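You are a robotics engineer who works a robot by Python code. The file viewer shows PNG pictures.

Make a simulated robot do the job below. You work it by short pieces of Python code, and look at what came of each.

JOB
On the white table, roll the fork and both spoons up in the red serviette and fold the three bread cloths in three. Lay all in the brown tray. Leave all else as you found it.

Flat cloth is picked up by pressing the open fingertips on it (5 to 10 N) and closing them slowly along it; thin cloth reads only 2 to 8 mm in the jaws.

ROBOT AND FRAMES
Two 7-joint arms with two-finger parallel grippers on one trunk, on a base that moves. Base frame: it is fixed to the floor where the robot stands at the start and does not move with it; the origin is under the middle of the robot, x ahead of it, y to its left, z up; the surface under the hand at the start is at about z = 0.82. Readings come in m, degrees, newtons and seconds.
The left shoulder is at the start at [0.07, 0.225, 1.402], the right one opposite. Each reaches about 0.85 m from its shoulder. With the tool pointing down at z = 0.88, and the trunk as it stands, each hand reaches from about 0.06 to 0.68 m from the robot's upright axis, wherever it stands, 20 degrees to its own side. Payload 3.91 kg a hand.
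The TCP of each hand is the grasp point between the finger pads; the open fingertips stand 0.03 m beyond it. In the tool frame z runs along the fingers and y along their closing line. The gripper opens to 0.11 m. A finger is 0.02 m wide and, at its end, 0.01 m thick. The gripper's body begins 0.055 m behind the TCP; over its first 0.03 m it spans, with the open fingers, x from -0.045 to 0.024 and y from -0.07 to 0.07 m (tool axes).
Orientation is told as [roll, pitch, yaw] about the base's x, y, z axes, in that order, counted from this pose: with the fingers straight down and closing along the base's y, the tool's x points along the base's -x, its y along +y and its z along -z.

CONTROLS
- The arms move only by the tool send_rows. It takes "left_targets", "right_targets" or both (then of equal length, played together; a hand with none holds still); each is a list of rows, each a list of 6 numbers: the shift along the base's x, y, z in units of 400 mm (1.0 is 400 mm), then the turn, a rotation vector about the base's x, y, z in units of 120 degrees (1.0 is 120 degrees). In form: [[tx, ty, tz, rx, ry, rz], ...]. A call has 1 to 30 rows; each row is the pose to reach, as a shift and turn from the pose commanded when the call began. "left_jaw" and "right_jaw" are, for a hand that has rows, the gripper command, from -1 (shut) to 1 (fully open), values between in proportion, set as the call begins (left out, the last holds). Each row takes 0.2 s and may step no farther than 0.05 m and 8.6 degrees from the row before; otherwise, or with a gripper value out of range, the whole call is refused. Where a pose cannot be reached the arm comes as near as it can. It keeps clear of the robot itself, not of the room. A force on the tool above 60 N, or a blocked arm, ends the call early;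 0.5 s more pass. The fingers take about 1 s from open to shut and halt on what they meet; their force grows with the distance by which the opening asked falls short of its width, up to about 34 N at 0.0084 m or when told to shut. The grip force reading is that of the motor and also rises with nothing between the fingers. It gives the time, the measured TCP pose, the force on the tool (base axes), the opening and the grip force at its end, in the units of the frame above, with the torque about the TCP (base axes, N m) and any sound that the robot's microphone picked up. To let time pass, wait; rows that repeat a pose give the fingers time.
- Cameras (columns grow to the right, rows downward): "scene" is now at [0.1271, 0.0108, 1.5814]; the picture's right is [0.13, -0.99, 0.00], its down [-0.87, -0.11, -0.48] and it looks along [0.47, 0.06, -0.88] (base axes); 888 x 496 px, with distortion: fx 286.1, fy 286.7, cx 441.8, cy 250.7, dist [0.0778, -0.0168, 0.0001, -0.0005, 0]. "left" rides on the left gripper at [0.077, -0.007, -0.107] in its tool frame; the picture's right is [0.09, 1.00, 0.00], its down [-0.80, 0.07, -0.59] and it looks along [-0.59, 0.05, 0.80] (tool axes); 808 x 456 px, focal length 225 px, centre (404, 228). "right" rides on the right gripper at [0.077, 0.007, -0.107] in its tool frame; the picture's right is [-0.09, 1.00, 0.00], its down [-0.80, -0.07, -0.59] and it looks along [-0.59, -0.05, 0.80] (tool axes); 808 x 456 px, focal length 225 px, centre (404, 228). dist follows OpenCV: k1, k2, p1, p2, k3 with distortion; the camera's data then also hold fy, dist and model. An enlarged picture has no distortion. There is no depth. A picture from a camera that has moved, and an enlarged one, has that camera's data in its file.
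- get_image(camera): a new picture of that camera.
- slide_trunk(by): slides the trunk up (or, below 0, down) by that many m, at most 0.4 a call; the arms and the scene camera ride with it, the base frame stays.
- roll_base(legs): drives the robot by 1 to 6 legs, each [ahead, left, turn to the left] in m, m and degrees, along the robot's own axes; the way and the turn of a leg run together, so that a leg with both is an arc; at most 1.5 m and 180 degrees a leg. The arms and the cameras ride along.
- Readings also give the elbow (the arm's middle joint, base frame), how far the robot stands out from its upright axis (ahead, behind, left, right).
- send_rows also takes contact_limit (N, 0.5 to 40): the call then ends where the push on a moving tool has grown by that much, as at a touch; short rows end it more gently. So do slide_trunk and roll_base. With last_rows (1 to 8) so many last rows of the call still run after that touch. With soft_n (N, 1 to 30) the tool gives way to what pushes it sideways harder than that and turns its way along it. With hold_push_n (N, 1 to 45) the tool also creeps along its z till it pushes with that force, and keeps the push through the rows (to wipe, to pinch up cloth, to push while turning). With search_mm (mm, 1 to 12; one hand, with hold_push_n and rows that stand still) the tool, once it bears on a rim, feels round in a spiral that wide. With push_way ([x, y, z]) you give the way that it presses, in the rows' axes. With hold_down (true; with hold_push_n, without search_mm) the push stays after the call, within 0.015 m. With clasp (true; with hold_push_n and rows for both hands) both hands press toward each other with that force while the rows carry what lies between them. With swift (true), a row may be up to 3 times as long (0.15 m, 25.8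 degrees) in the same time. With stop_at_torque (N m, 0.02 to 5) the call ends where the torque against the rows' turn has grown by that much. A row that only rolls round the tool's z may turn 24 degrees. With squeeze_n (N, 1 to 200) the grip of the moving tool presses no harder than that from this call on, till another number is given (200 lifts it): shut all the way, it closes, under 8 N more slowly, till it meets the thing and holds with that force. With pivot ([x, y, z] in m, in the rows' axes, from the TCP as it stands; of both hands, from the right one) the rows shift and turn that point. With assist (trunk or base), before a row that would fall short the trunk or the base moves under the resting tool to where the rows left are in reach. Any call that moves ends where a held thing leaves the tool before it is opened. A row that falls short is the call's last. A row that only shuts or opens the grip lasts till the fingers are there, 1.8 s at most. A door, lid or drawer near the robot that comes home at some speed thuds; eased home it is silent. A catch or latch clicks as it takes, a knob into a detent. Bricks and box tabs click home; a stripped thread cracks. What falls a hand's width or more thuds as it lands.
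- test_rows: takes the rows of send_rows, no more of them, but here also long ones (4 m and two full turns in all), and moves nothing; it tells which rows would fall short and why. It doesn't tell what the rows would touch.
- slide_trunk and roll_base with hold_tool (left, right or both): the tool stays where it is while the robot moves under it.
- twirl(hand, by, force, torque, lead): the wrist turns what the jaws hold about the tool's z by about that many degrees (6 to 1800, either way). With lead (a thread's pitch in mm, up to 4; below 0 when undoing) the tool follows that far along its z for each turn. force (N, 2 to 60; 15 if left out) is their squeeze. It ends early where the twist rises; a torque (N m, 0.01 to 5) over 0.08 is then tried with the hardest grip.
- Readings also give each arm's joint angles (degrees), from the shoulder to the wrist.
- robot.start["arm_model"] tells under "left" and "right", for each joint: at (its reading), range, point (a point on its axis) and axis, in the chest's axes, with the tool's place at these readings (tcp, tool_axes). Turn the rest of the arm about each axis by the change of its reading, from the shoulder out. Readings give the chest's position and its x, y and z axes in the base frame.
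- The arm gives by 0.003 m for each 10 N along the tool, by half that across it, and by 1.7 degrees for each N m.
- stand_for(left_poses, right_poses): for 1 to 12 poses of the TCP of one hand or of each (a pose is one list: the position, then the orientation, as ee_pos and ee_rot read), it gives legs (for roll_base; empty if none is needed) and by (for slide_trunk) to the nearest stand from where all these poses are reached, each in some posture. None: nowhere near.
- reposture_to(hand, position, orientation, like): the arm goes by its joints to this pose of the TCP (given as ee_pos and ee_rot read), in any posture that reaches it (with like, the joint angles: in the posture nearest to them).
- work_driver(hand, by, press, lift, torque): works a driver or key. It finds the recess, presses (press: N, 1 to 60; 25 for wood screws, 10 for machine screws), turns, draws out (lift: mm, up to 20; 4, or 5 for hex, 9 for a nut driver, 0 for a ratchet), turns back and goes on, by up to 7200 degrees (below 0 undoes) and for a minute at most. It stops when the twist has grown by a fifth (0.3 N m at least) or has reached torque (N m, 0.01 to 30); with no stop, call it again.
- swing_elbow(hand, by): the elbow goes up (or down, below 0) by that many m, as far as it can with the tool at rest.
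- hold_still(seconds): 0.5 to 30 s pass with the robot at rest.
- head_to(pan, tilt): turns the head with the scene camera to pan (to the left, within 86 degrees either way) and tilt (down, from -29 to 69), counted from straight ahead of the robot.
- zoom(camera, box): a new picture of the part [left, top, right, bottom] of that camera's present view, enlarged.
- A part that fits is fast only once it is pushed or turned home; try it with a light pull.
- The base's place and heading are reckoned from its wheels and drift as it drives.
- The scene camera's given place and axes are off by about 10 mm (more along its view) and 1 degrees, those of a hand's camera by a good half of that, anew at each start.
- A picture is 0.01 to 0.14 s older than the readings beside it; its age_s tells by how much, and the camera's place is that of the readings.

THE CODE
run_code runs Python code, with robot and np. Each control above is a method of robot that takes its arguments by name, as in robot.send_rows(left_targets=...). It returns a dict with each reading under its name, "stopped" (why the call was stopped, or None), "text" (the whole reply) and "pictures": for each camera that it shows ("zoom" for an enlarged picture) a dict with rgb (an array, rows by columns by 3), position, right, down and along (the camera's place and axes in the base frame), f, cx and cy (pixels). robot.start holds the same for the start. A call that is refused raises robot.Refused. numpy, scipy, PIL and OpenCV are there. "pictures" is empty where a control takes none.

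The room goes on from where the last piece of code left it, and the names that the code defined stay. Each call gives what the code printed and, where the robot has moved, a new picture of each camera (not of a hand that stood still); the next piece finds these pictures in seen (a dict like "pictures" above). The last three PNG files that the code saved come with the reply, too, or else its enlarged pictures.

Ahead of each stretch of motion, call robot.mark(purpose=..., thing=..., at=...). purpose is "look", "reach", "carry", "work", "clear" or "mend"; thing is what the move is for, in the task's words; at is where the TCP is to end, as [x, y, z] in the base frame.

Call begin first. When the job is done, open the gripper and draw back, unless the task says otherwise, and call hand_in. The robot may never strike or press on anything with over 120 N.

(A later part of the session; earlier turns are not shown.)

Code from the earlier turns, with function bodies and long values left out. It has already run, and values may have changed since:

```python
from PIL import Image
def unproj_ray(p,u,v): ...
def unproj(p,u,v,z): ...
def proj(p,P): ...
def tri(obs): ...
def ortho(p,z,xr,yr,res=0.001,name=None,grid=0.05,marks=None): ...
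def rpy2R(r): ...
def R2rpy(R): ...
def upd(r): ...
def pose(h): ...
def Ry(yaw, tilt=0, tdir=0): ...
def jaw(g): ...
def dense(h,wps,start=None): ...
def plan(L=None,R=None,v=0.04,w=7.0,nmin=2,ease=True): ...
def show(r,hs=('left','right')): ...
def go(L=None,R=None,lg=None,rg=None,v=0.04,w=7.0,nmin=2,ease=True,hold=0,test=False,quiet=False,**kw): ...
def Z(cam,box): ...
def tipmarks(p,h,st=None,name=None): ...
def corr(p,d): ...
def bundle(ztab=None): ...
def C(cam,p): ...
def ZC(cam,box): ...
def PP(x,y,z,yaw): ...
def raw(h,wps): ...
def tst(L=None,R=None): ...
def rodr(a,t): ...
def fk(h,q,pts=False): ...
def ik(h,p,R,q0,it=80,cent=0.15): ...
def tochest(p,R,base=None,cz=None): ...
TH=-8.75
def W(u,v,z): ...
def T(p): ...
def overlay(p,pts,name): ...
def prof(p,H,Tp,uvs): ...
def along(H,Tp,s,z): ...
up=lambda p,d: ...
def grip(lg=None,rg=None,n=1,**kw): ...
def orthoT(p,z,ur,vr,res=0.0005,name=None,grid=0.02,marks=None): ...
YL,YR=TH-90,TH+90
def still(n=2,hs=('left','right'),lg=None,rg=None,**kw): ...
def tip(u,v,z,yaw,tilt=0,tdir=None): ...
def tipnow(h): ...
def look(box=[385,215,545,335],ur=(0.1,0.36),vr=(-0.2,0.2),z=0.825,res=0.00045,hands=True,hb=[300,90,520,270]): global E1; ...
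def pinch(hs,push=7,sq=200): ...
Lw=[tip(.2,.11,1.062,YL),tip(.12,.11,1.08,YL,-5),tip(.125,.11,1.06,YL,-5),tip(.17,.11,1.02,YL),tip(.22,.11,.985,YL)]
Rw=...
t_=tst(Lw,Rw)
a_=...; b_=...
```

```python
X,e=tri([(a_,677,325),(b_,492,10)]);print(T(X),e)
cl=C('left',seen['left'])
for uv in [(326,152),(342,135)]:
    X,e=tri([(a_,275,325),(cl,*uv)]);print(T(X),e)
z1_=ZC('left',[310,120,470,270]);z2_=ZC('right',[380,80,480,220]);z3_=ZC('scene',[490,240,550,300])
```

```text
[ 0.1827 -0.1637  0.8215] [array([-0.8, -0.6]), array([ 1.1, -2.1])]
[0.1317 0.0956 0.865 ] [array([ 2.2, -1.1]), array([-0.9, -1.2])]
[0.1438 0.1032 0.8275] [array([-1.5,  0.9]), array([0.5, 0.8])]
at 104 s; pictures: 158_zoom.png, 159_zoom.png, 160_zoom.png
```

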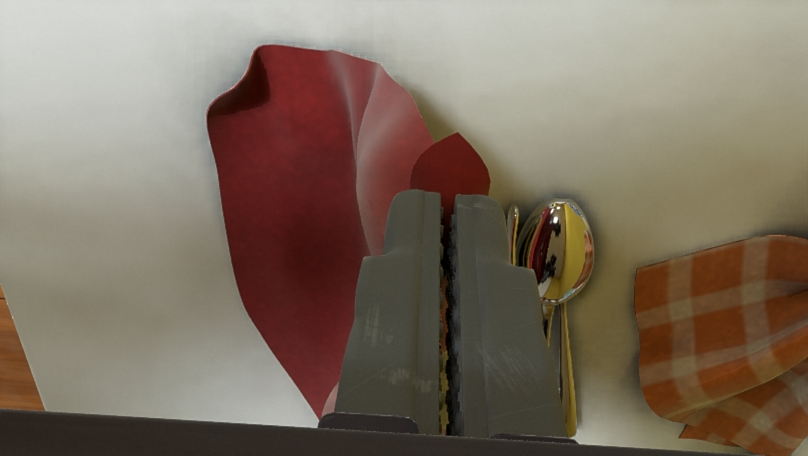

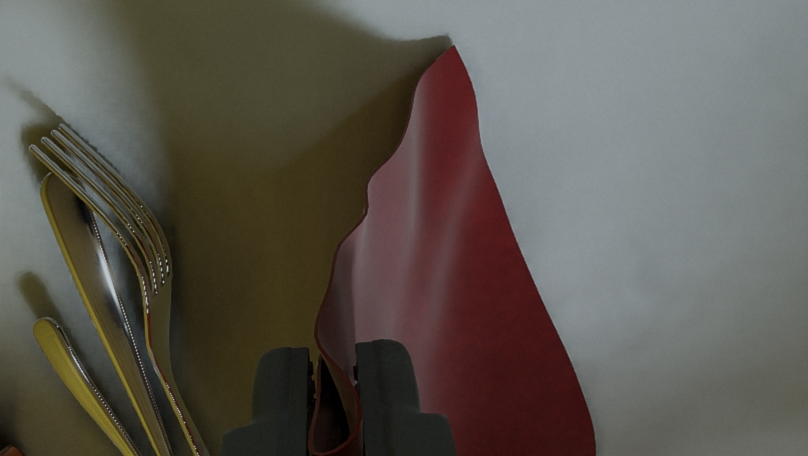

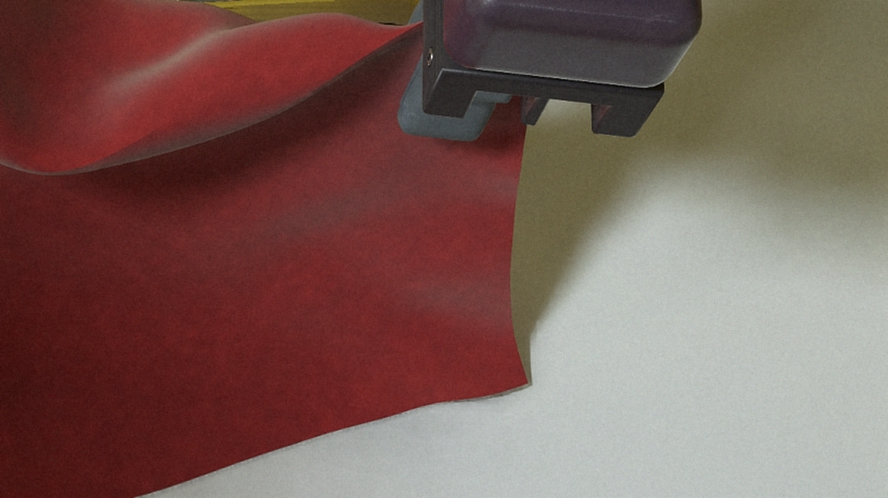

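```python
Lw=[tip(.215,.11,.95,YL),tip(.2,.11,.915,YL),tip(.19,.11,.89,YL)]
Rw=[tip(.195,-.115,.888,YR),tip(.15,-.115,.855,YR),tip(.118,-.115,.836,YR)]
robot.mark(purpose='mend',thing='red serviette',at=Rw[-1][0].tolist())
r=go(Lw,Rw,v=0.022,w=4)
look(box=[375,205,555,345],ur=(0.03,0.33),res=0.0005,hb=[260,60,540,270])
```

```text
t=106.1 stopped=None
  left [0.5025, 0.2312, 0.9198] [0.1, 0.1, -98.8] F[2.1, 2.3, 1.9] gap 0.0019 grip 20.6 q[104, 26, -128, 112, -56, 0, 81]
  right [0.3966, 0.0204, 0.8659] [0.2, -0.1, 81.4] F[2.2, -1.3, 3.0] gap 0.008 grip 34.6 q[92, 28, -127, 118, -57, -15, 84]
  >> left joints allow a turn about the tool's z of: [260.0, -100.0] | right joints allow a turn about the tool's z of: [90.0, -260.0] (9s real)
at 106 s; pictures: scene, right, left, o1.png, a.png, b.png
```

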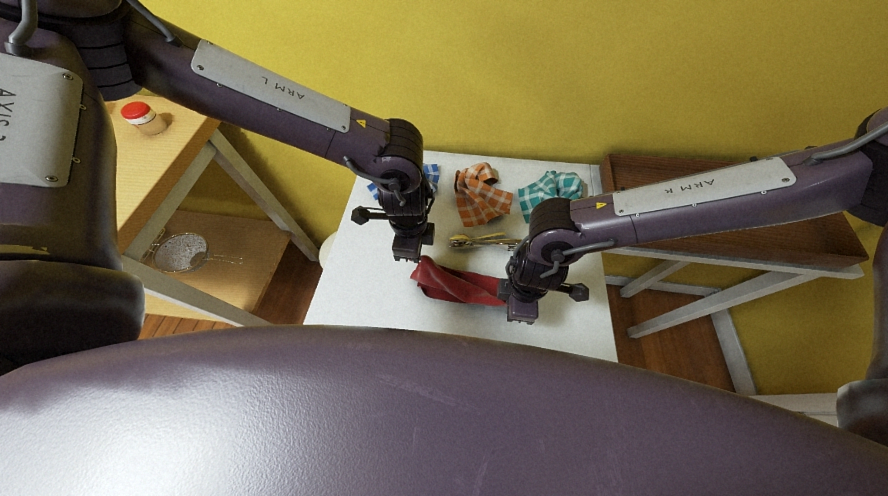

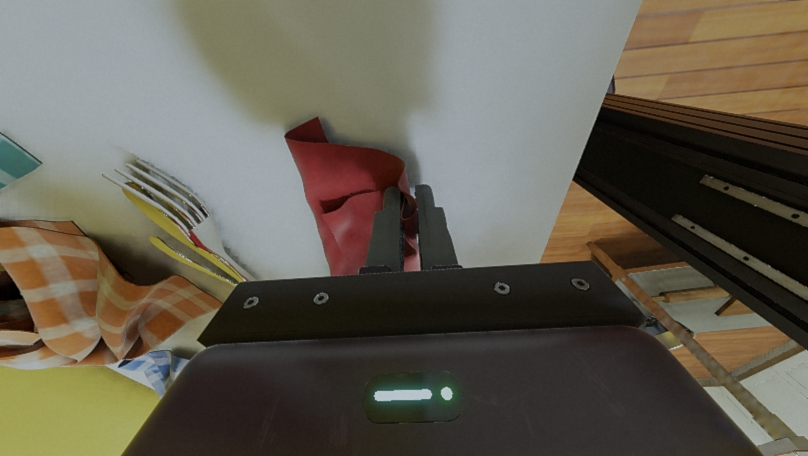

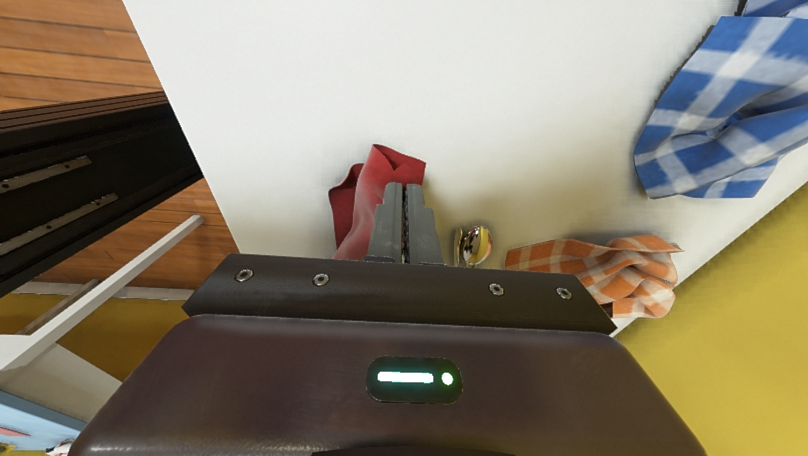

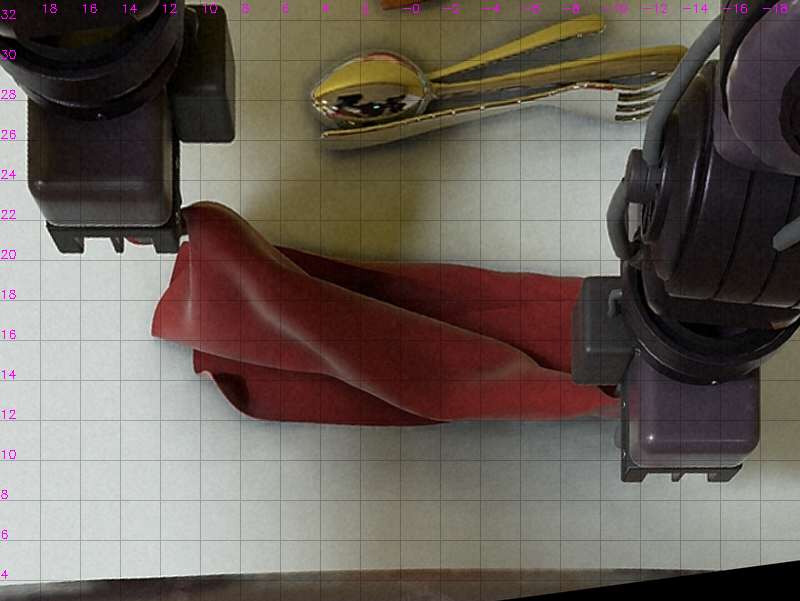

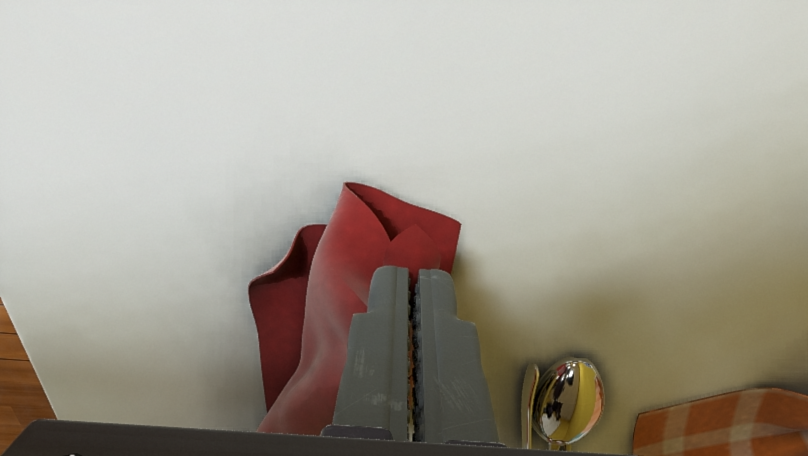

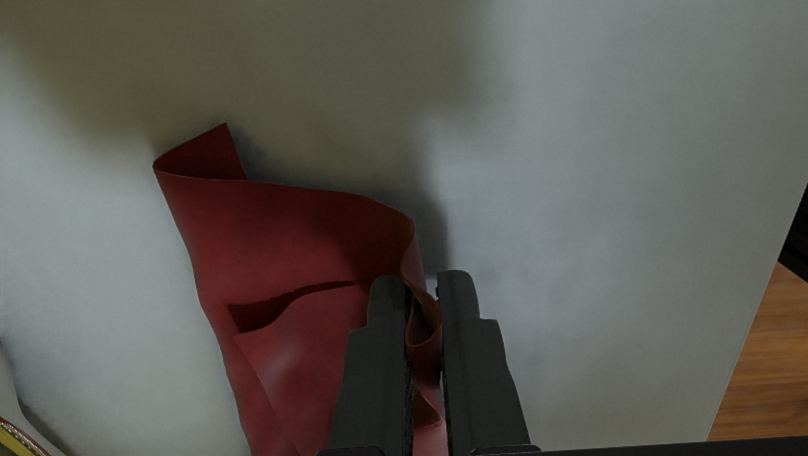

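```python
robot.mark(purpose='mend',thing='red serviette',at=tip(.16,-.1,.875,YR)[0].tolist())
r=grip(rg=0.03)
r=go(R=[tip(.12,-.115,.868,YR),tip(.16,-.1,.885,YR)],v=0.025)
s_=ZC('scene',[440,250,560,330]);b_=ZC('right',[300,100,520,270])
```

```text
t=107.2 stopped=None
  right [0.3967, 0.02, 0.8654] [0.2, -0.1, 81.4] F[1.1, -0.4, 2.5] gap 0.0296 grip 0.0 q[92, 28, -127, 118, -56, -15, 84]
t=108.8 stopped=None
  right [0.4411, 0.0293, 0.9159] [-0.2, -0.1, 80.9] F[0.9, 0.5, 1.3] gap 0.0296 grip 0.1 q[98, 27, -122, 115, -61, -5, 85]
  >> right joints allow a turn about the tool's z of: [90.0, -270.0] (6s real)
at 109 s; pictures: scene, right, 168_zoom.png, 169_zoom.png
```

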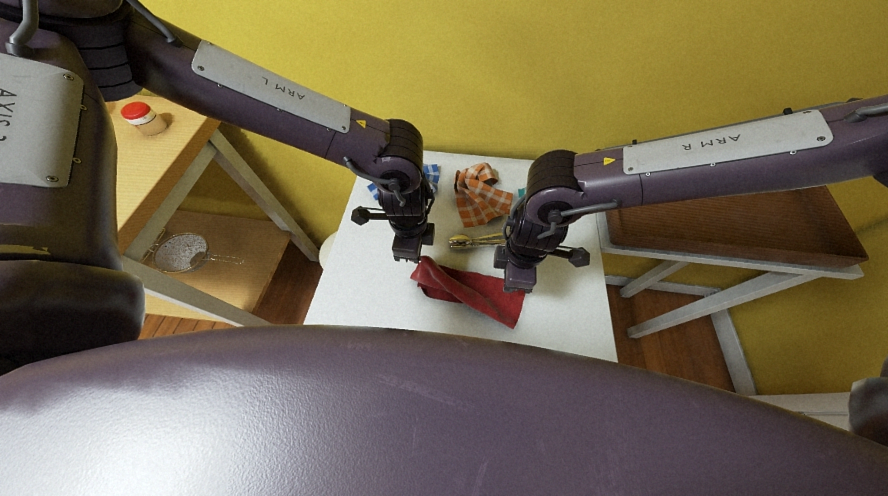

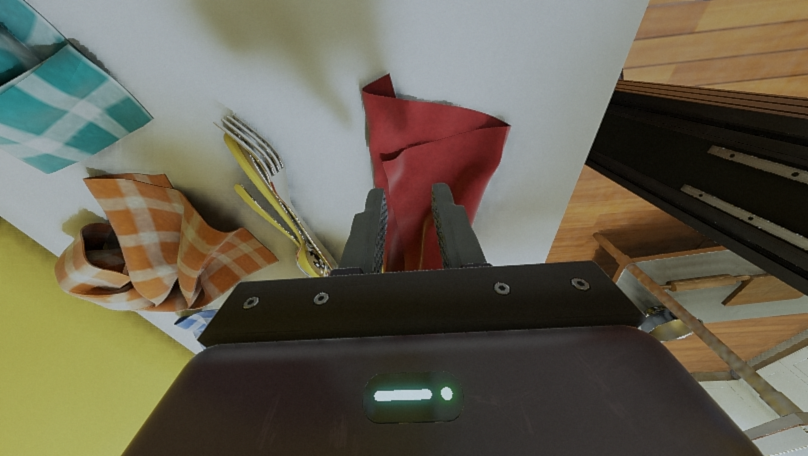

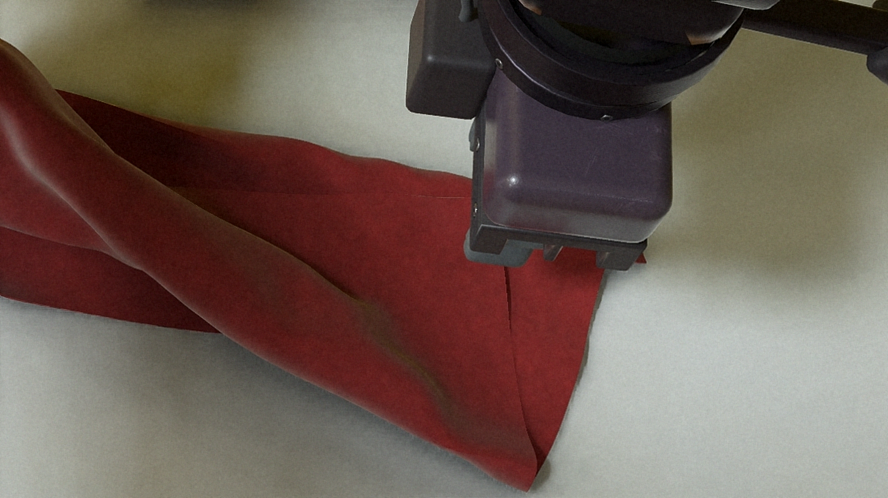

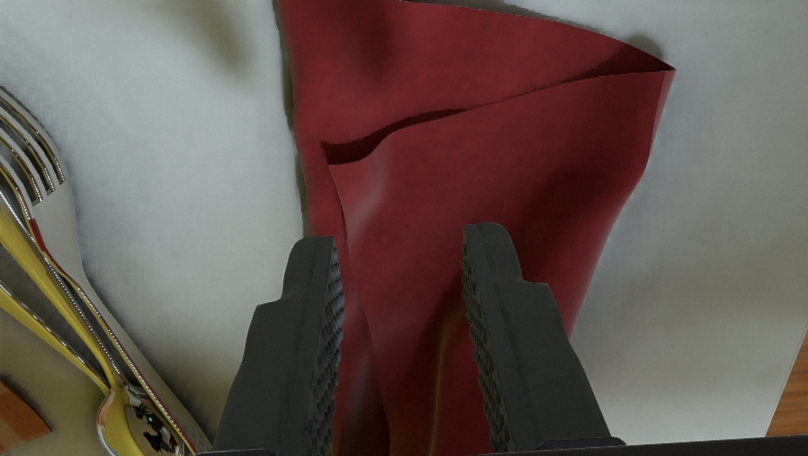

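```python
def cam_at(p,h,pos,rpy):
    P0,R_0=pose(h);R1=rpy2R(rpy);M=R1@R_0.T
    q=dict(p);q['position']=np.array(pos)+M@(np.array(p['position'])-P0)
    for k in ('right','down','along'): q[k]=M@np.array(p[k])
    return q
cr=C('right',seen['right'])
old=cam_at(cr,'right',[0.3966,0.0204,0.8659],[0.2,-0.1,81.4])
for n,o,c in [('R1',(322,212),(b_,329,165)),('R0',(318,117),(cr,388,73)),('fold',(285,137),(cr,362,89))]:
    X,e=tri([(old,*o),c]);print(n,T(X),e)
orthoT(b_,0.83,(0.05,0.22),(-0.14,-0.02),res=0.00025,grid=0.01,name='a.png')
orthoT(s_,0.828,(0.05,0.22),(-0.18,0.04),res=0.0003,grid=0.01,name='b.png')
```

```text
R1 [ 0.1823 -0.1061  0.8292] [array([-0.1, -0.2]), array([0.4, 0.4])]
R0 [ 0.1693 -0.1673  0.8188] [array([-0.6, -0.9]), array([0.4, 0.8])]
fold [ 0.1886 -0.1599  0.8288] [array([-0.7, -0.9]), array([0.5, 0.8])]
at 109 s; pictures: a.png, b.png
```

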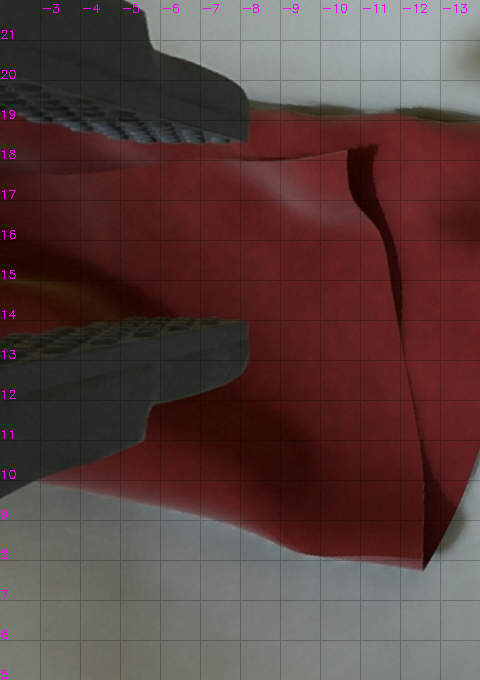

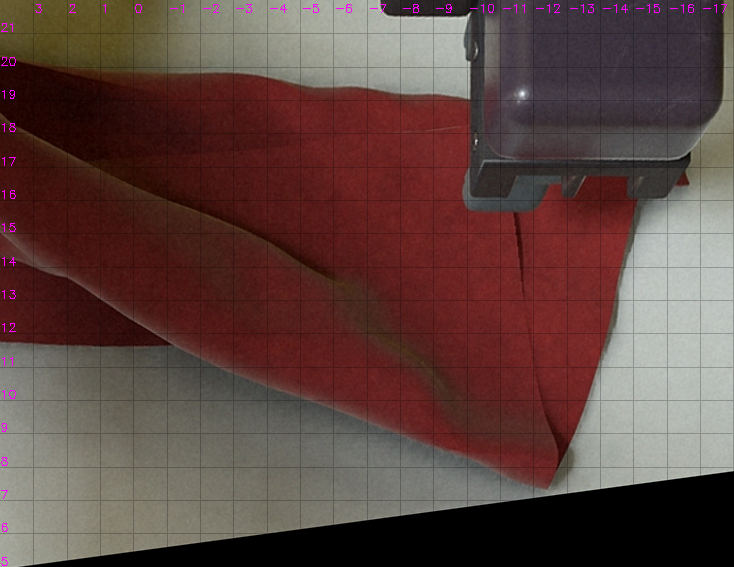

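```python
robot.mark(purpose='mend',thing='red serviette',at=tip(.208,-.094,.823,YR)[0].tolist())
r=go(R=[tip(.16,-.095,.85,YR),tip(.16,-.094,.8255,YR)],v=0.02,nmin=3)
r=still(2,('right',),hold_push_n=3.5)
z_=tipnow('right')[2]
r=go(R=[tip(.208,-.094,z_,YR)],v=0.01,hold_push_n=3.5)
s_=ZC('scene',[440,250,560,330]);b_=ZC('right',[300,100,520,270])
```

```text
t=110.2 stopped=None
  right [0.4418, 0.0346, 0.8547] [-0.1, 0.2, 81.2] F[0.7, -0.3, 2.1] gap 0.0296 grip 0.0 q[90, 23, -125, 107, -56, -10, 81]
  >> right joints allow a turn about the tool's z of: [100.0, -260.0] (6s real)
t=110.8 stopped=None
  right [0.4419, 0.0345, 0.8543] [-0.1, 0.1, 81.2] F[1.1, 0.4, 2.5] gap 0.0296 grip 0.2 q[90, 23, -125, 107, -56, -10, 81]
t=112.4 stopped=None
  right [0.4893, 0.0281, 0.8527] [0.1, 0.2, 81.3] F[-0.5, -0.2, 2.9] gap 0.0296 grip 0.1 q[90, 21, -124, 98, -56, -5, 75]
  >> right joints allow a turn about the tool's z of: [110.0, -260.0] (8s real)
at 112 s; pictures: scene, right, 174_zoom.png, 175_zoom.png
```

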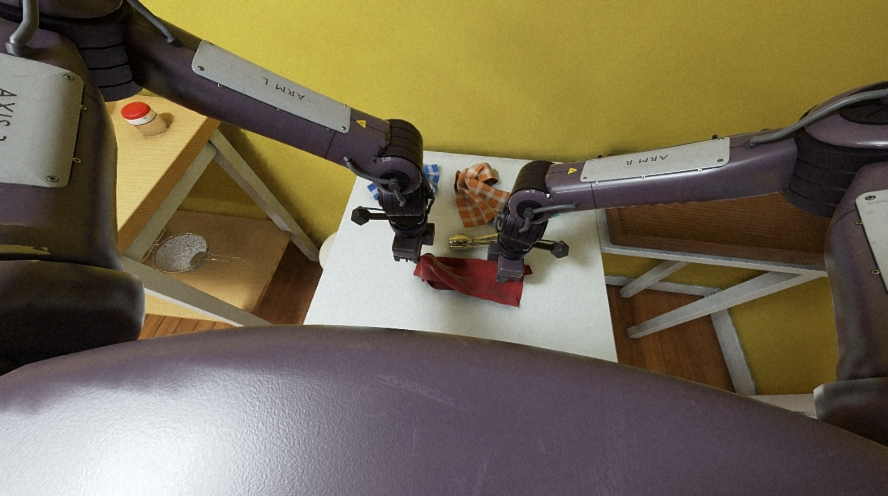

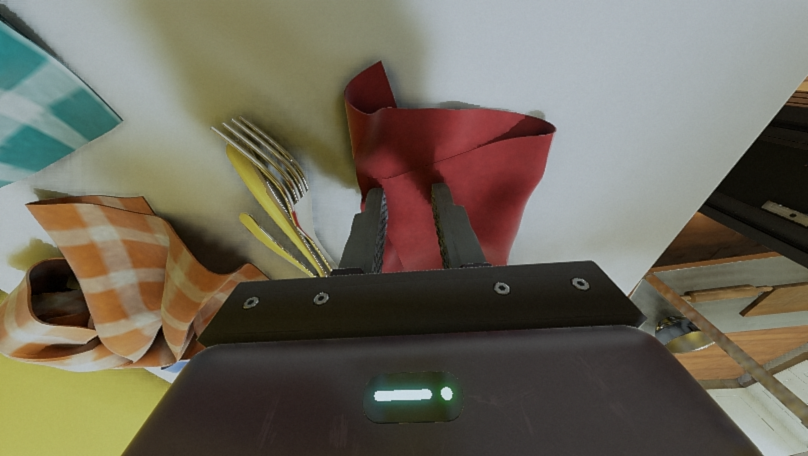

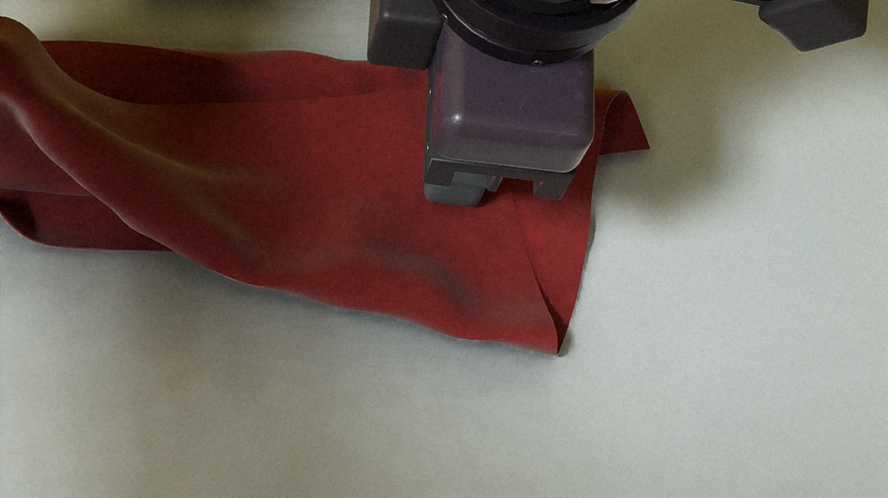

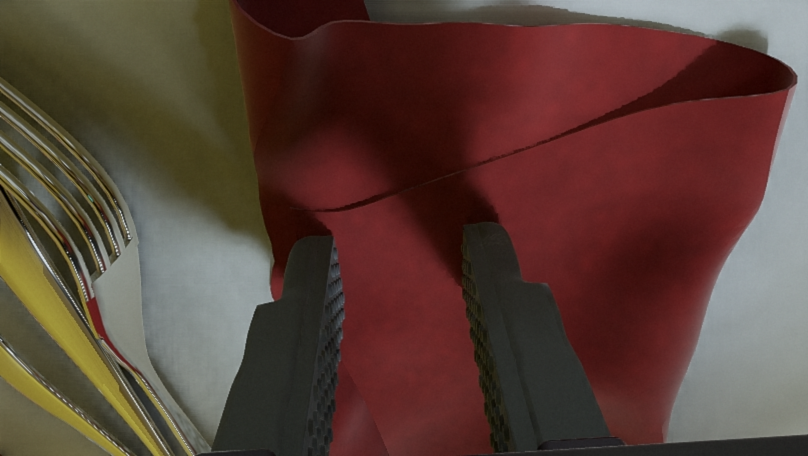

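```python
Lw=[tip(.2,.12,.905,YL),tip(.22,.17,.935,YL),tip(.225,.215,.95,YL)]
Rw=[tip(.2,-.09,.875,YR),tip(.16,-.02,.9,YR),tip(.135,.04,.895,YR)]
t_=tst(Lw,Rw)
robot.mark(purpose='mend',thing='red serviette',at=Rw[-1][0].tolist())
r=go(Lw,Rw,v=0.03)
s_=ZC('scene',[380,230,520,330]);b_=ZC('left',[240,120,460,280])
```

```text
every row is in reach
t=114.5 stopped=None
  left [0.5533, 0.3306, 0.9802] [0.1, 0.1, -98.8] F[1.4, 2.0, 0.6] gap 0.0019 grip 20.5 q[111, 47, -125, 112, -66, 5, 62]
  right [0.4379, 0.1708, 0.925] [0.1, -0.2, 81.3] F[0.3, 1.2, 1.7] gap 0.0296 grip 0.1 q[93, 3, -112, 103, -68, -2, 99]
  >> left joints allow a turn about the tool's z of: [240.0, -110.0] | right joints allow a turn about the tool's z of: [80.0, -210.0] (7s real)
at 115 s; pictures: scene, right, left, 179_zoom.png, 180_zoom.png
```

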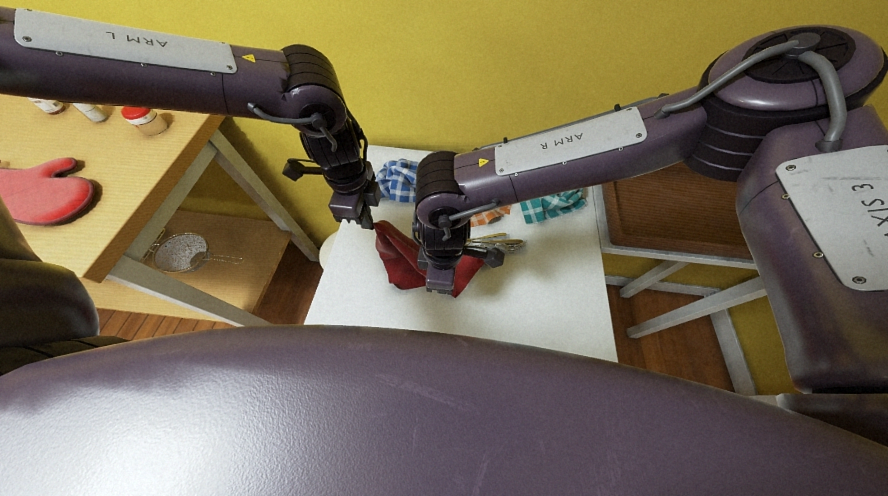

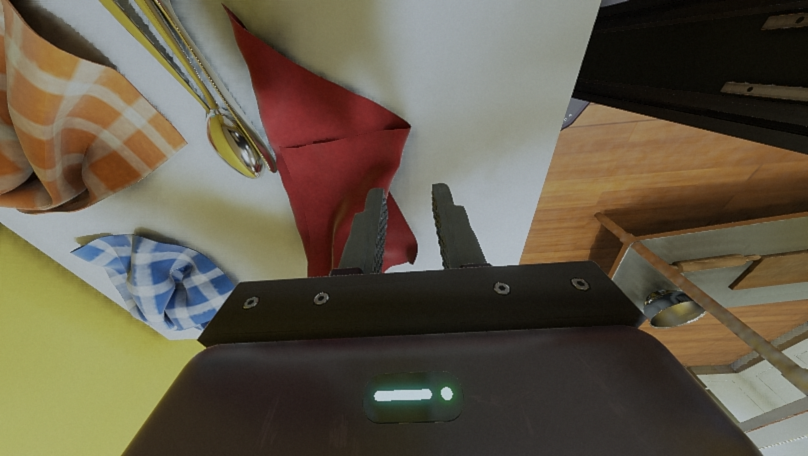

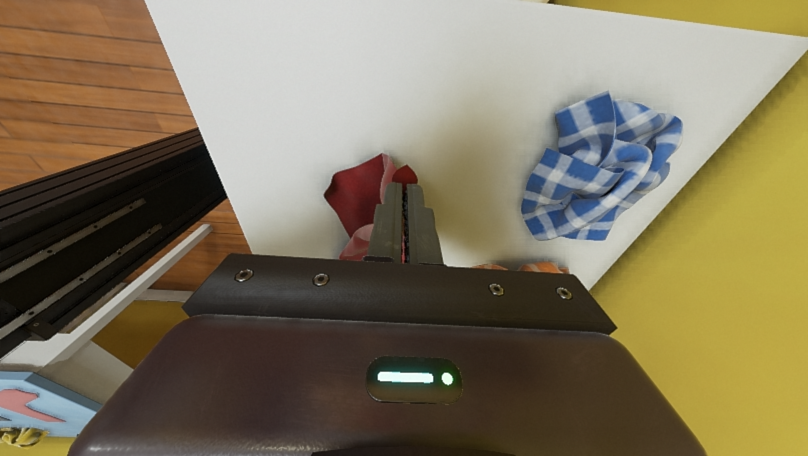

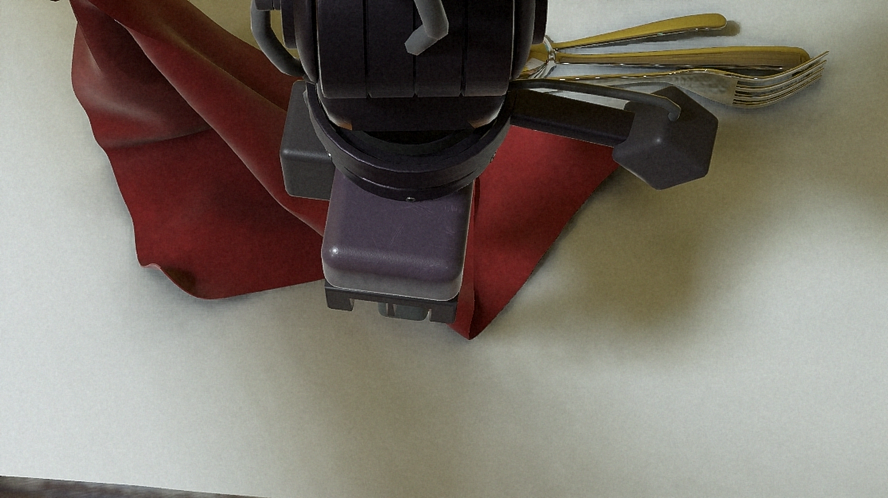

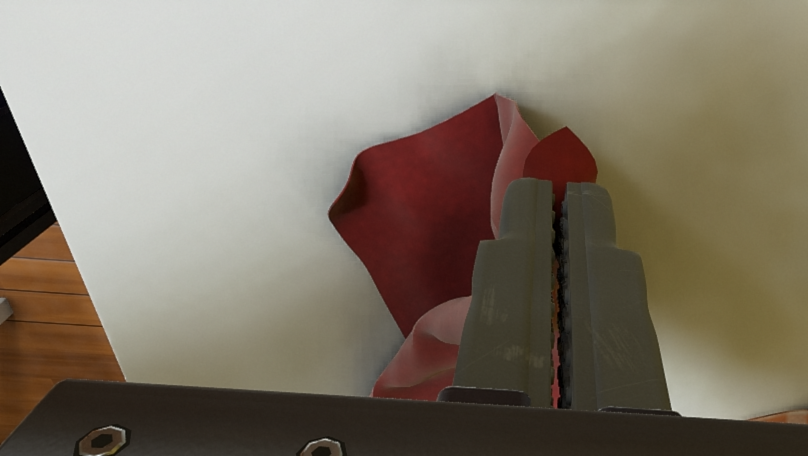

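```python
for a,b in [((140,265),(358,153)),((205,298),(329,213))]:
    X,e=tri([(s_,*a),(b_,*b)]);print(T(X),e)
orthoT(s_,0.823,(0.09,0.27),(0.04,0.24),res=0.0003,grid=0.01,name='a.png')
Lw=[tip(.25,.222,.94,YL,20,TH-90),tip(.275,.228,.93,YL,35,TH-90),tip(.275,.228,.93,YL,35,TH-90)]
Rw=[tip(.15,.1,.885,YR),tip(.16,.14,.855,YR),tip(.16,.14,.8215,YR)]
t_=tst(Lw,Rw)
```

```text
[0.1435 0.172  0.8253] [array([-0.9,  0.8]), array([1. , 0.9])]
[0.1292 0.1395 0.825 ] [array([-5.3,  4.4]), array([5.5, 4.9])]
every row is in reach
at 115 s; pictures: scene, a.png
```

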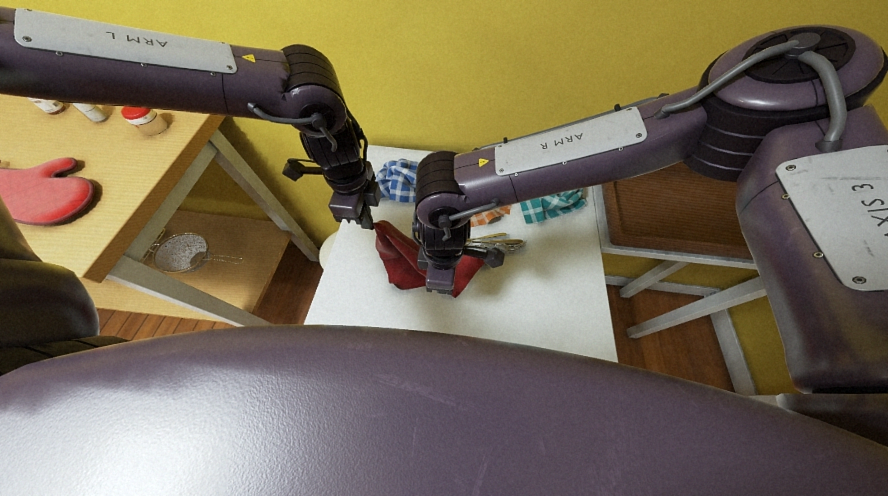

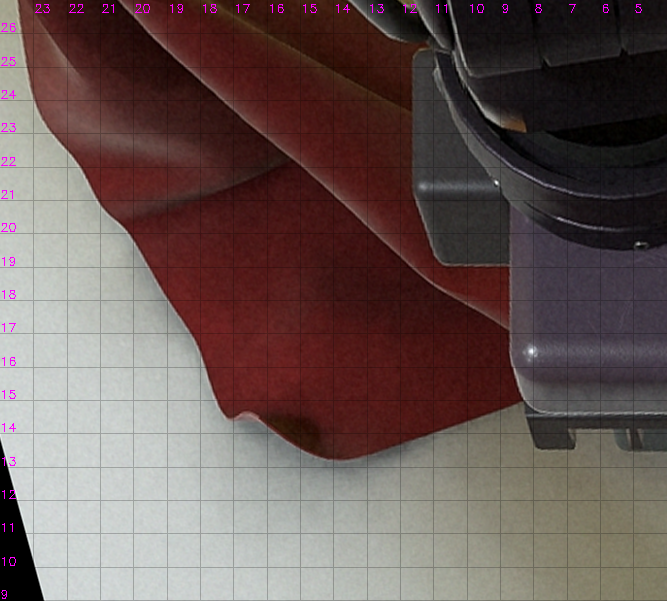

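```python
Lw=[tip(.25,.22,.94,YL,20,TH-90),tip(.27,.225,.925,YL,35,TH-90)]
Rw=[tip(.14,.1,.885,YR),tip(.144,.152,.858,YR)]
robot.mark(purpose='mend',thing='red serviette',at=tip(.144,.155,.8215,YR)[0].tolist())
r=go(Lw,Rw,rg=0.033,v=0.028)
b_=ZC('right',[320,110,500,250]);a_=ZC('left',[220,60,460,270])
orthoT(b_,0.823,(0.09,0.21),(0.09,0.2),res=0.00025,grid=0.01,name='c.png')
Image.fromarray(b_['rgb']).save('b.png');Image.fromarray(a_['rgb']).save('a.png')
```

```text
t=116.4 stopped=None
  left [0.6023, 0.351, 0.9496] [0.0, -35.1, -98.7] F[0.5, 1.4, 1.7] gap 0.0019 grip 21.0 q[98, 62, -123, 95, -43, 30, 38]
  right [0.4631, 0.2813, 0.8876] [0.0, 0.2, 81.3] F[1.6, 2.1, 3.0] gap 0.0327 grip 0.0 q[86, -19, -115, 74, -66, 3, 95]
  >> left joints allow a turn about the tool's z of: [220.0, -140.0] | right joints allow a turn about the tool's z of: [90.0, -20.0] (5s real)
at 116 s; pictures: scene, right, left, c.png, b.png, a.png
```

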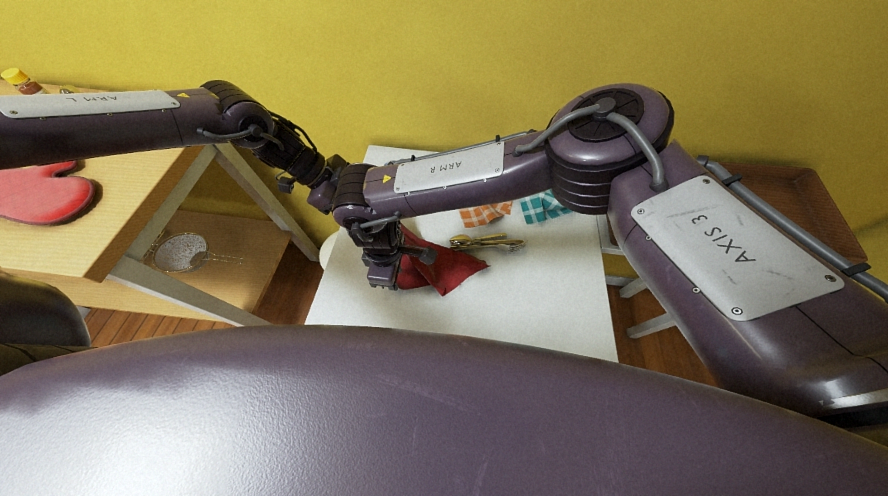

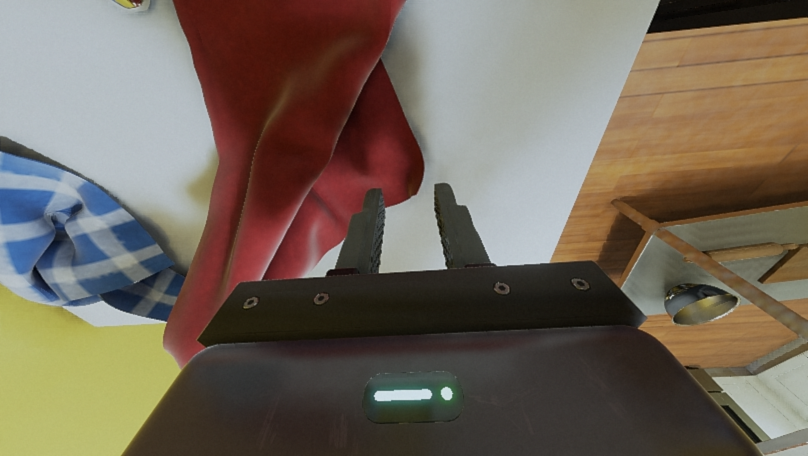

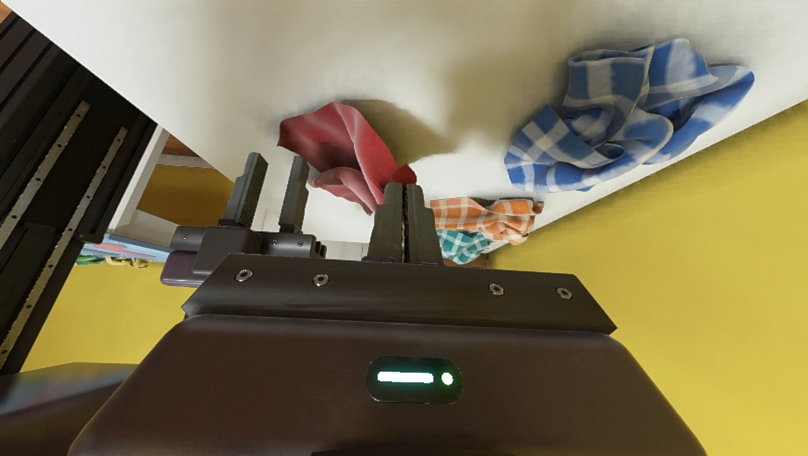

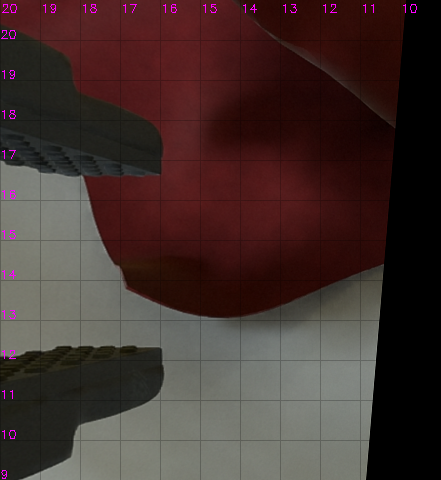

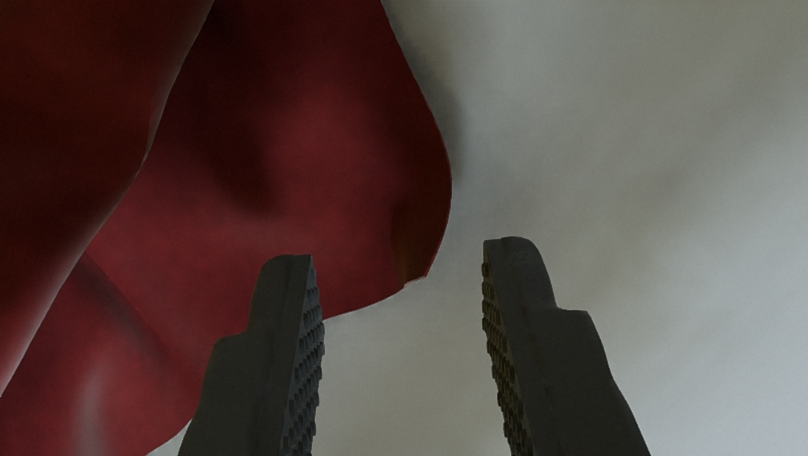

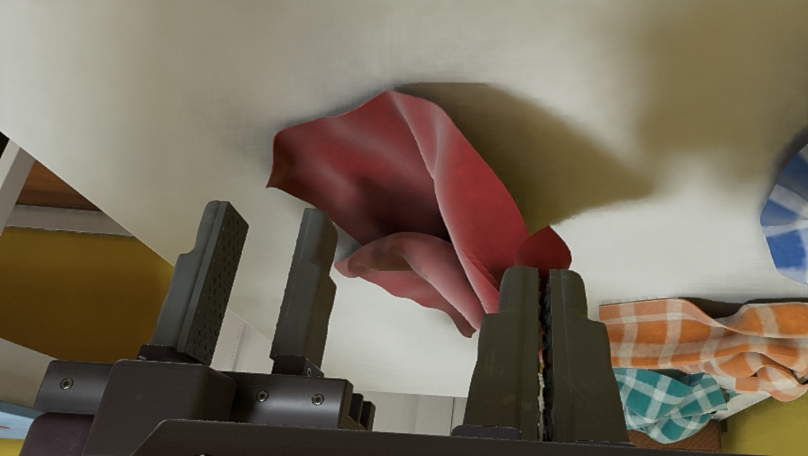

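```python
r=go(R=[tip(.143,.153,.823,YR)],v=0.014,nmin=3)
r=still(1,('right',),rg=0,hold_push_n=5,squeeze_n=25)
b_=ZC('right',[320,110,500,250]);a_=ZC('left',[220,60,460,270])
```

```text
t=117.7 stopped=None
  right [0.4632, 0.2813, 0.8535] [0.0, 0.1, 81.3] F[0.1, -1.7, -0.1] gap 0.0327 grip 0.1 q[80, -20, -115, 69, -66, -2, 91]
  >> right joints allow a turn about the tool's z of: [90.0, -10.0] (5s real)
t=120.0 stopped=None
  right [0.463, 0.2814, 0.8515] [-0.1, -0.2, 81.3] F[1.7, -0.6, 4.9] gap 0.0019 grip 20.2 q[79, -20, -116, 69, -66, -2, 90]
at 120 s; pictures: scene, right, 190_zoom.png, 191_zoom.png
```

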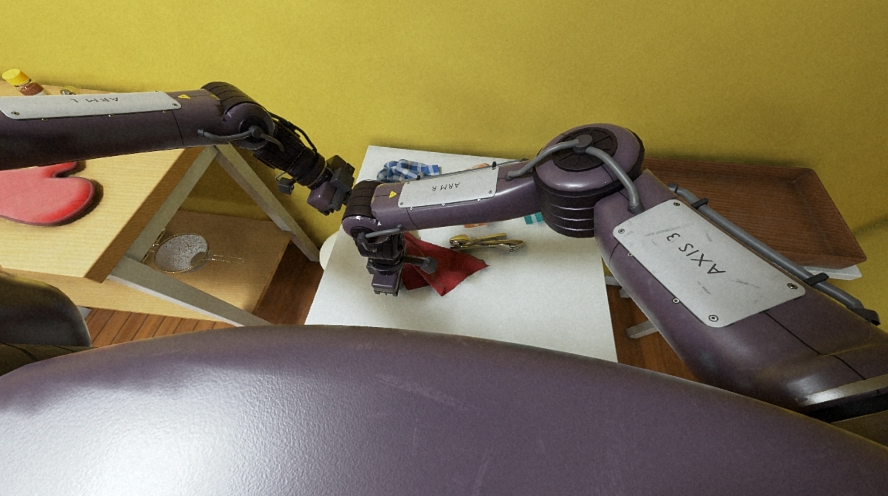

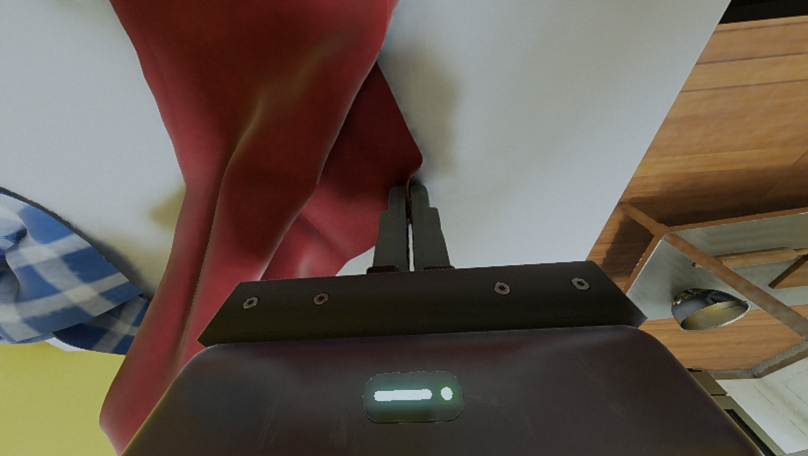

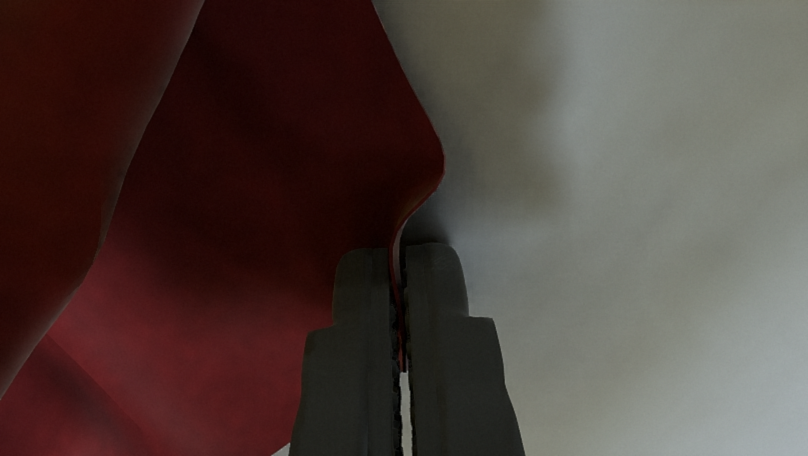

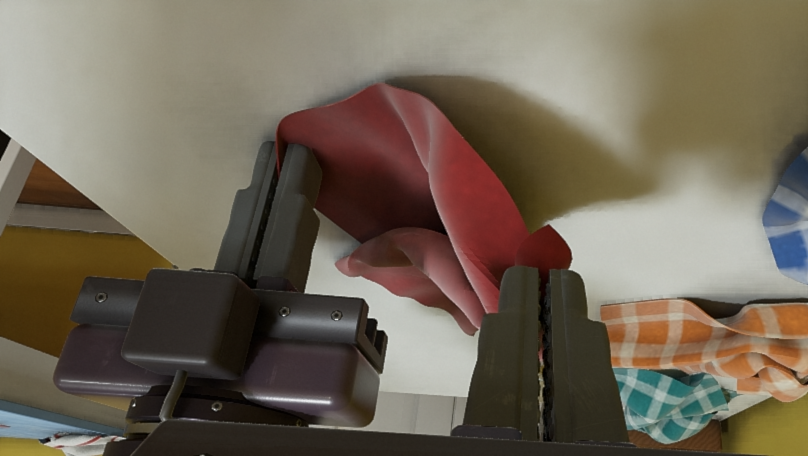

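```python
Lw=[tip(.255,.225,.96,YL,30,TH-90),tip(.22,.215,1.03,YL,18,TH-90),tip(.2,.17,1.09,YL,6,TH-90),tip(.2,.112,1.11,YL,0)]
Rw=[tip(.145,.135,.89,YR),tip(.16,.075,1.0,YR),tip(.185,-.025,1.085,YR),tip(.2,-.112,1.11,YR)]
t_=tst(Lw,Rw)
if 'every row' in t_['text']:
    robot.mark(purpose='mend',thing='red serviette',at=Lw[-1][0].tolist())
    r=go(Lw,Rw,v=0.033)
    s_=ZC('scene',[360,170,560,320])
```

```text
every row is in reach
t=123.9 stopped=None
  left [0.5126, 0.2309, 1.1402] [0.0, -0.1, -98.5] F[1.3, 1.8, 1.4] gap 0.0019 grip 21.0 q[132, 32, -116, 118, -72, 30, 82]
  right [0.4787, 0.0093, 1.1377] [0.1, 0.1, 81.3] F[1.1, 3.8, 1.1] gap 0.0019 grip 20.3 q[132, 31, -117, 117, -71, 30, 83]
  >> left joints allow a turn about the tool's z of: [260.0, -90.0] | right joints allow a turn about the tool's z of: [90.0, -260.0] (14s real)
at 125 s; pictures: scene, right, left, 195_zoom.png
```

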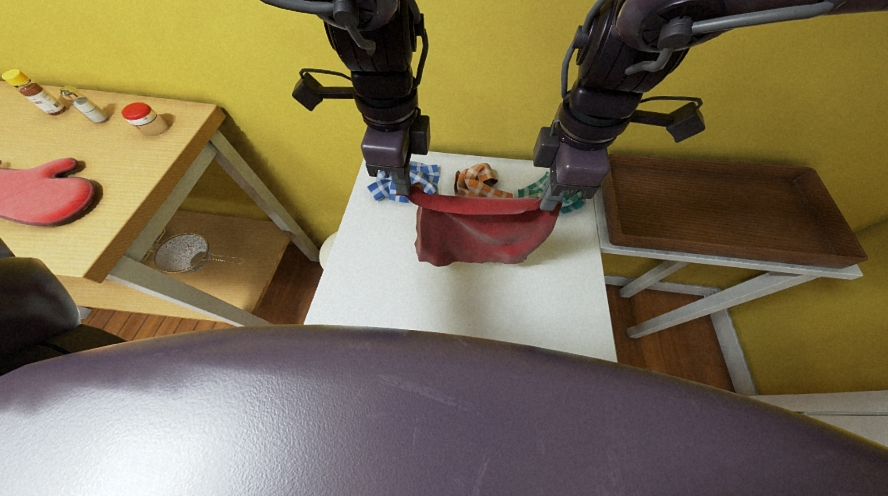

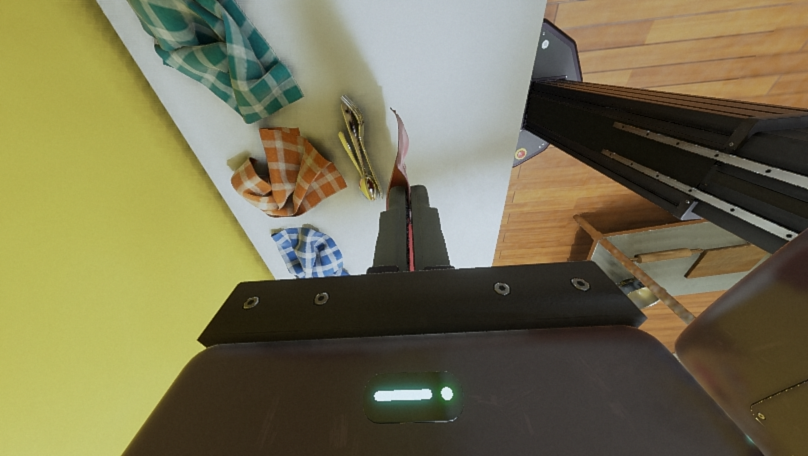

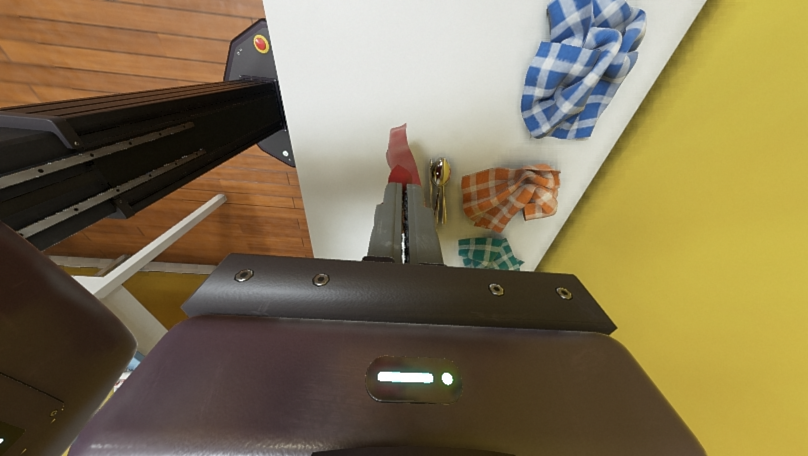

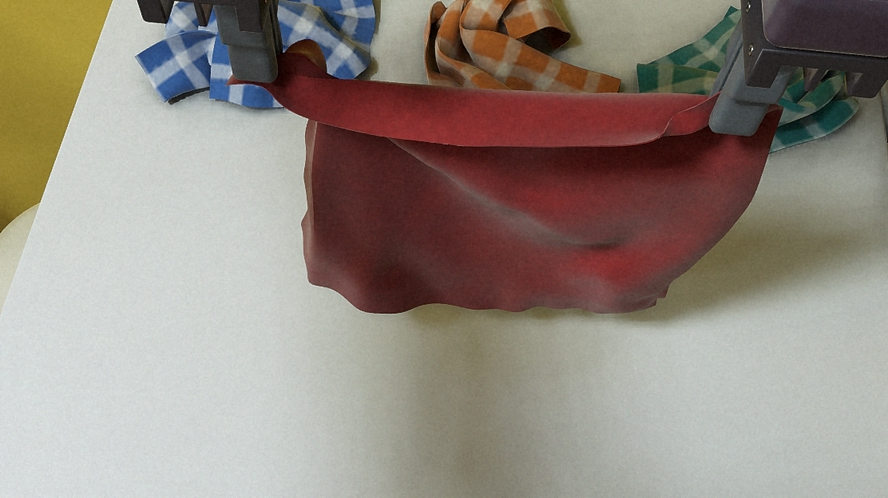

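```python
cl,cr=C('left',seen['left']),C('right',seen['right'])
for a,b in [((s_,308,282),(cl,406,124)),((s_,665,297),(cr,390,108))]:
    X,e=tri([a,b]);print(T(X),e)
path=[(.238,1.1,0),(.232,1.065,0),(.17,.995,0),(.08,.91,0),(.02,.855,0),(-.006,.832,0)]
Lw=[tip(u,.116,z,YL,t) for u,z,t in path];Rw=[tip(u,-.116,z,YR,t) for u,z,t in path]
t_=tst(Lw,Rw)
```

```text
[0.2042 0.1064 0.872 ] [array([-1. ,  0.6]), array([0.3, 0.5])]
[ 0.22   -0.138   0.8853] [array([-1.7, -1.7]), array([ 0.6, -1. ])]
every row is in reach
at 126 s; pictures: scene
```

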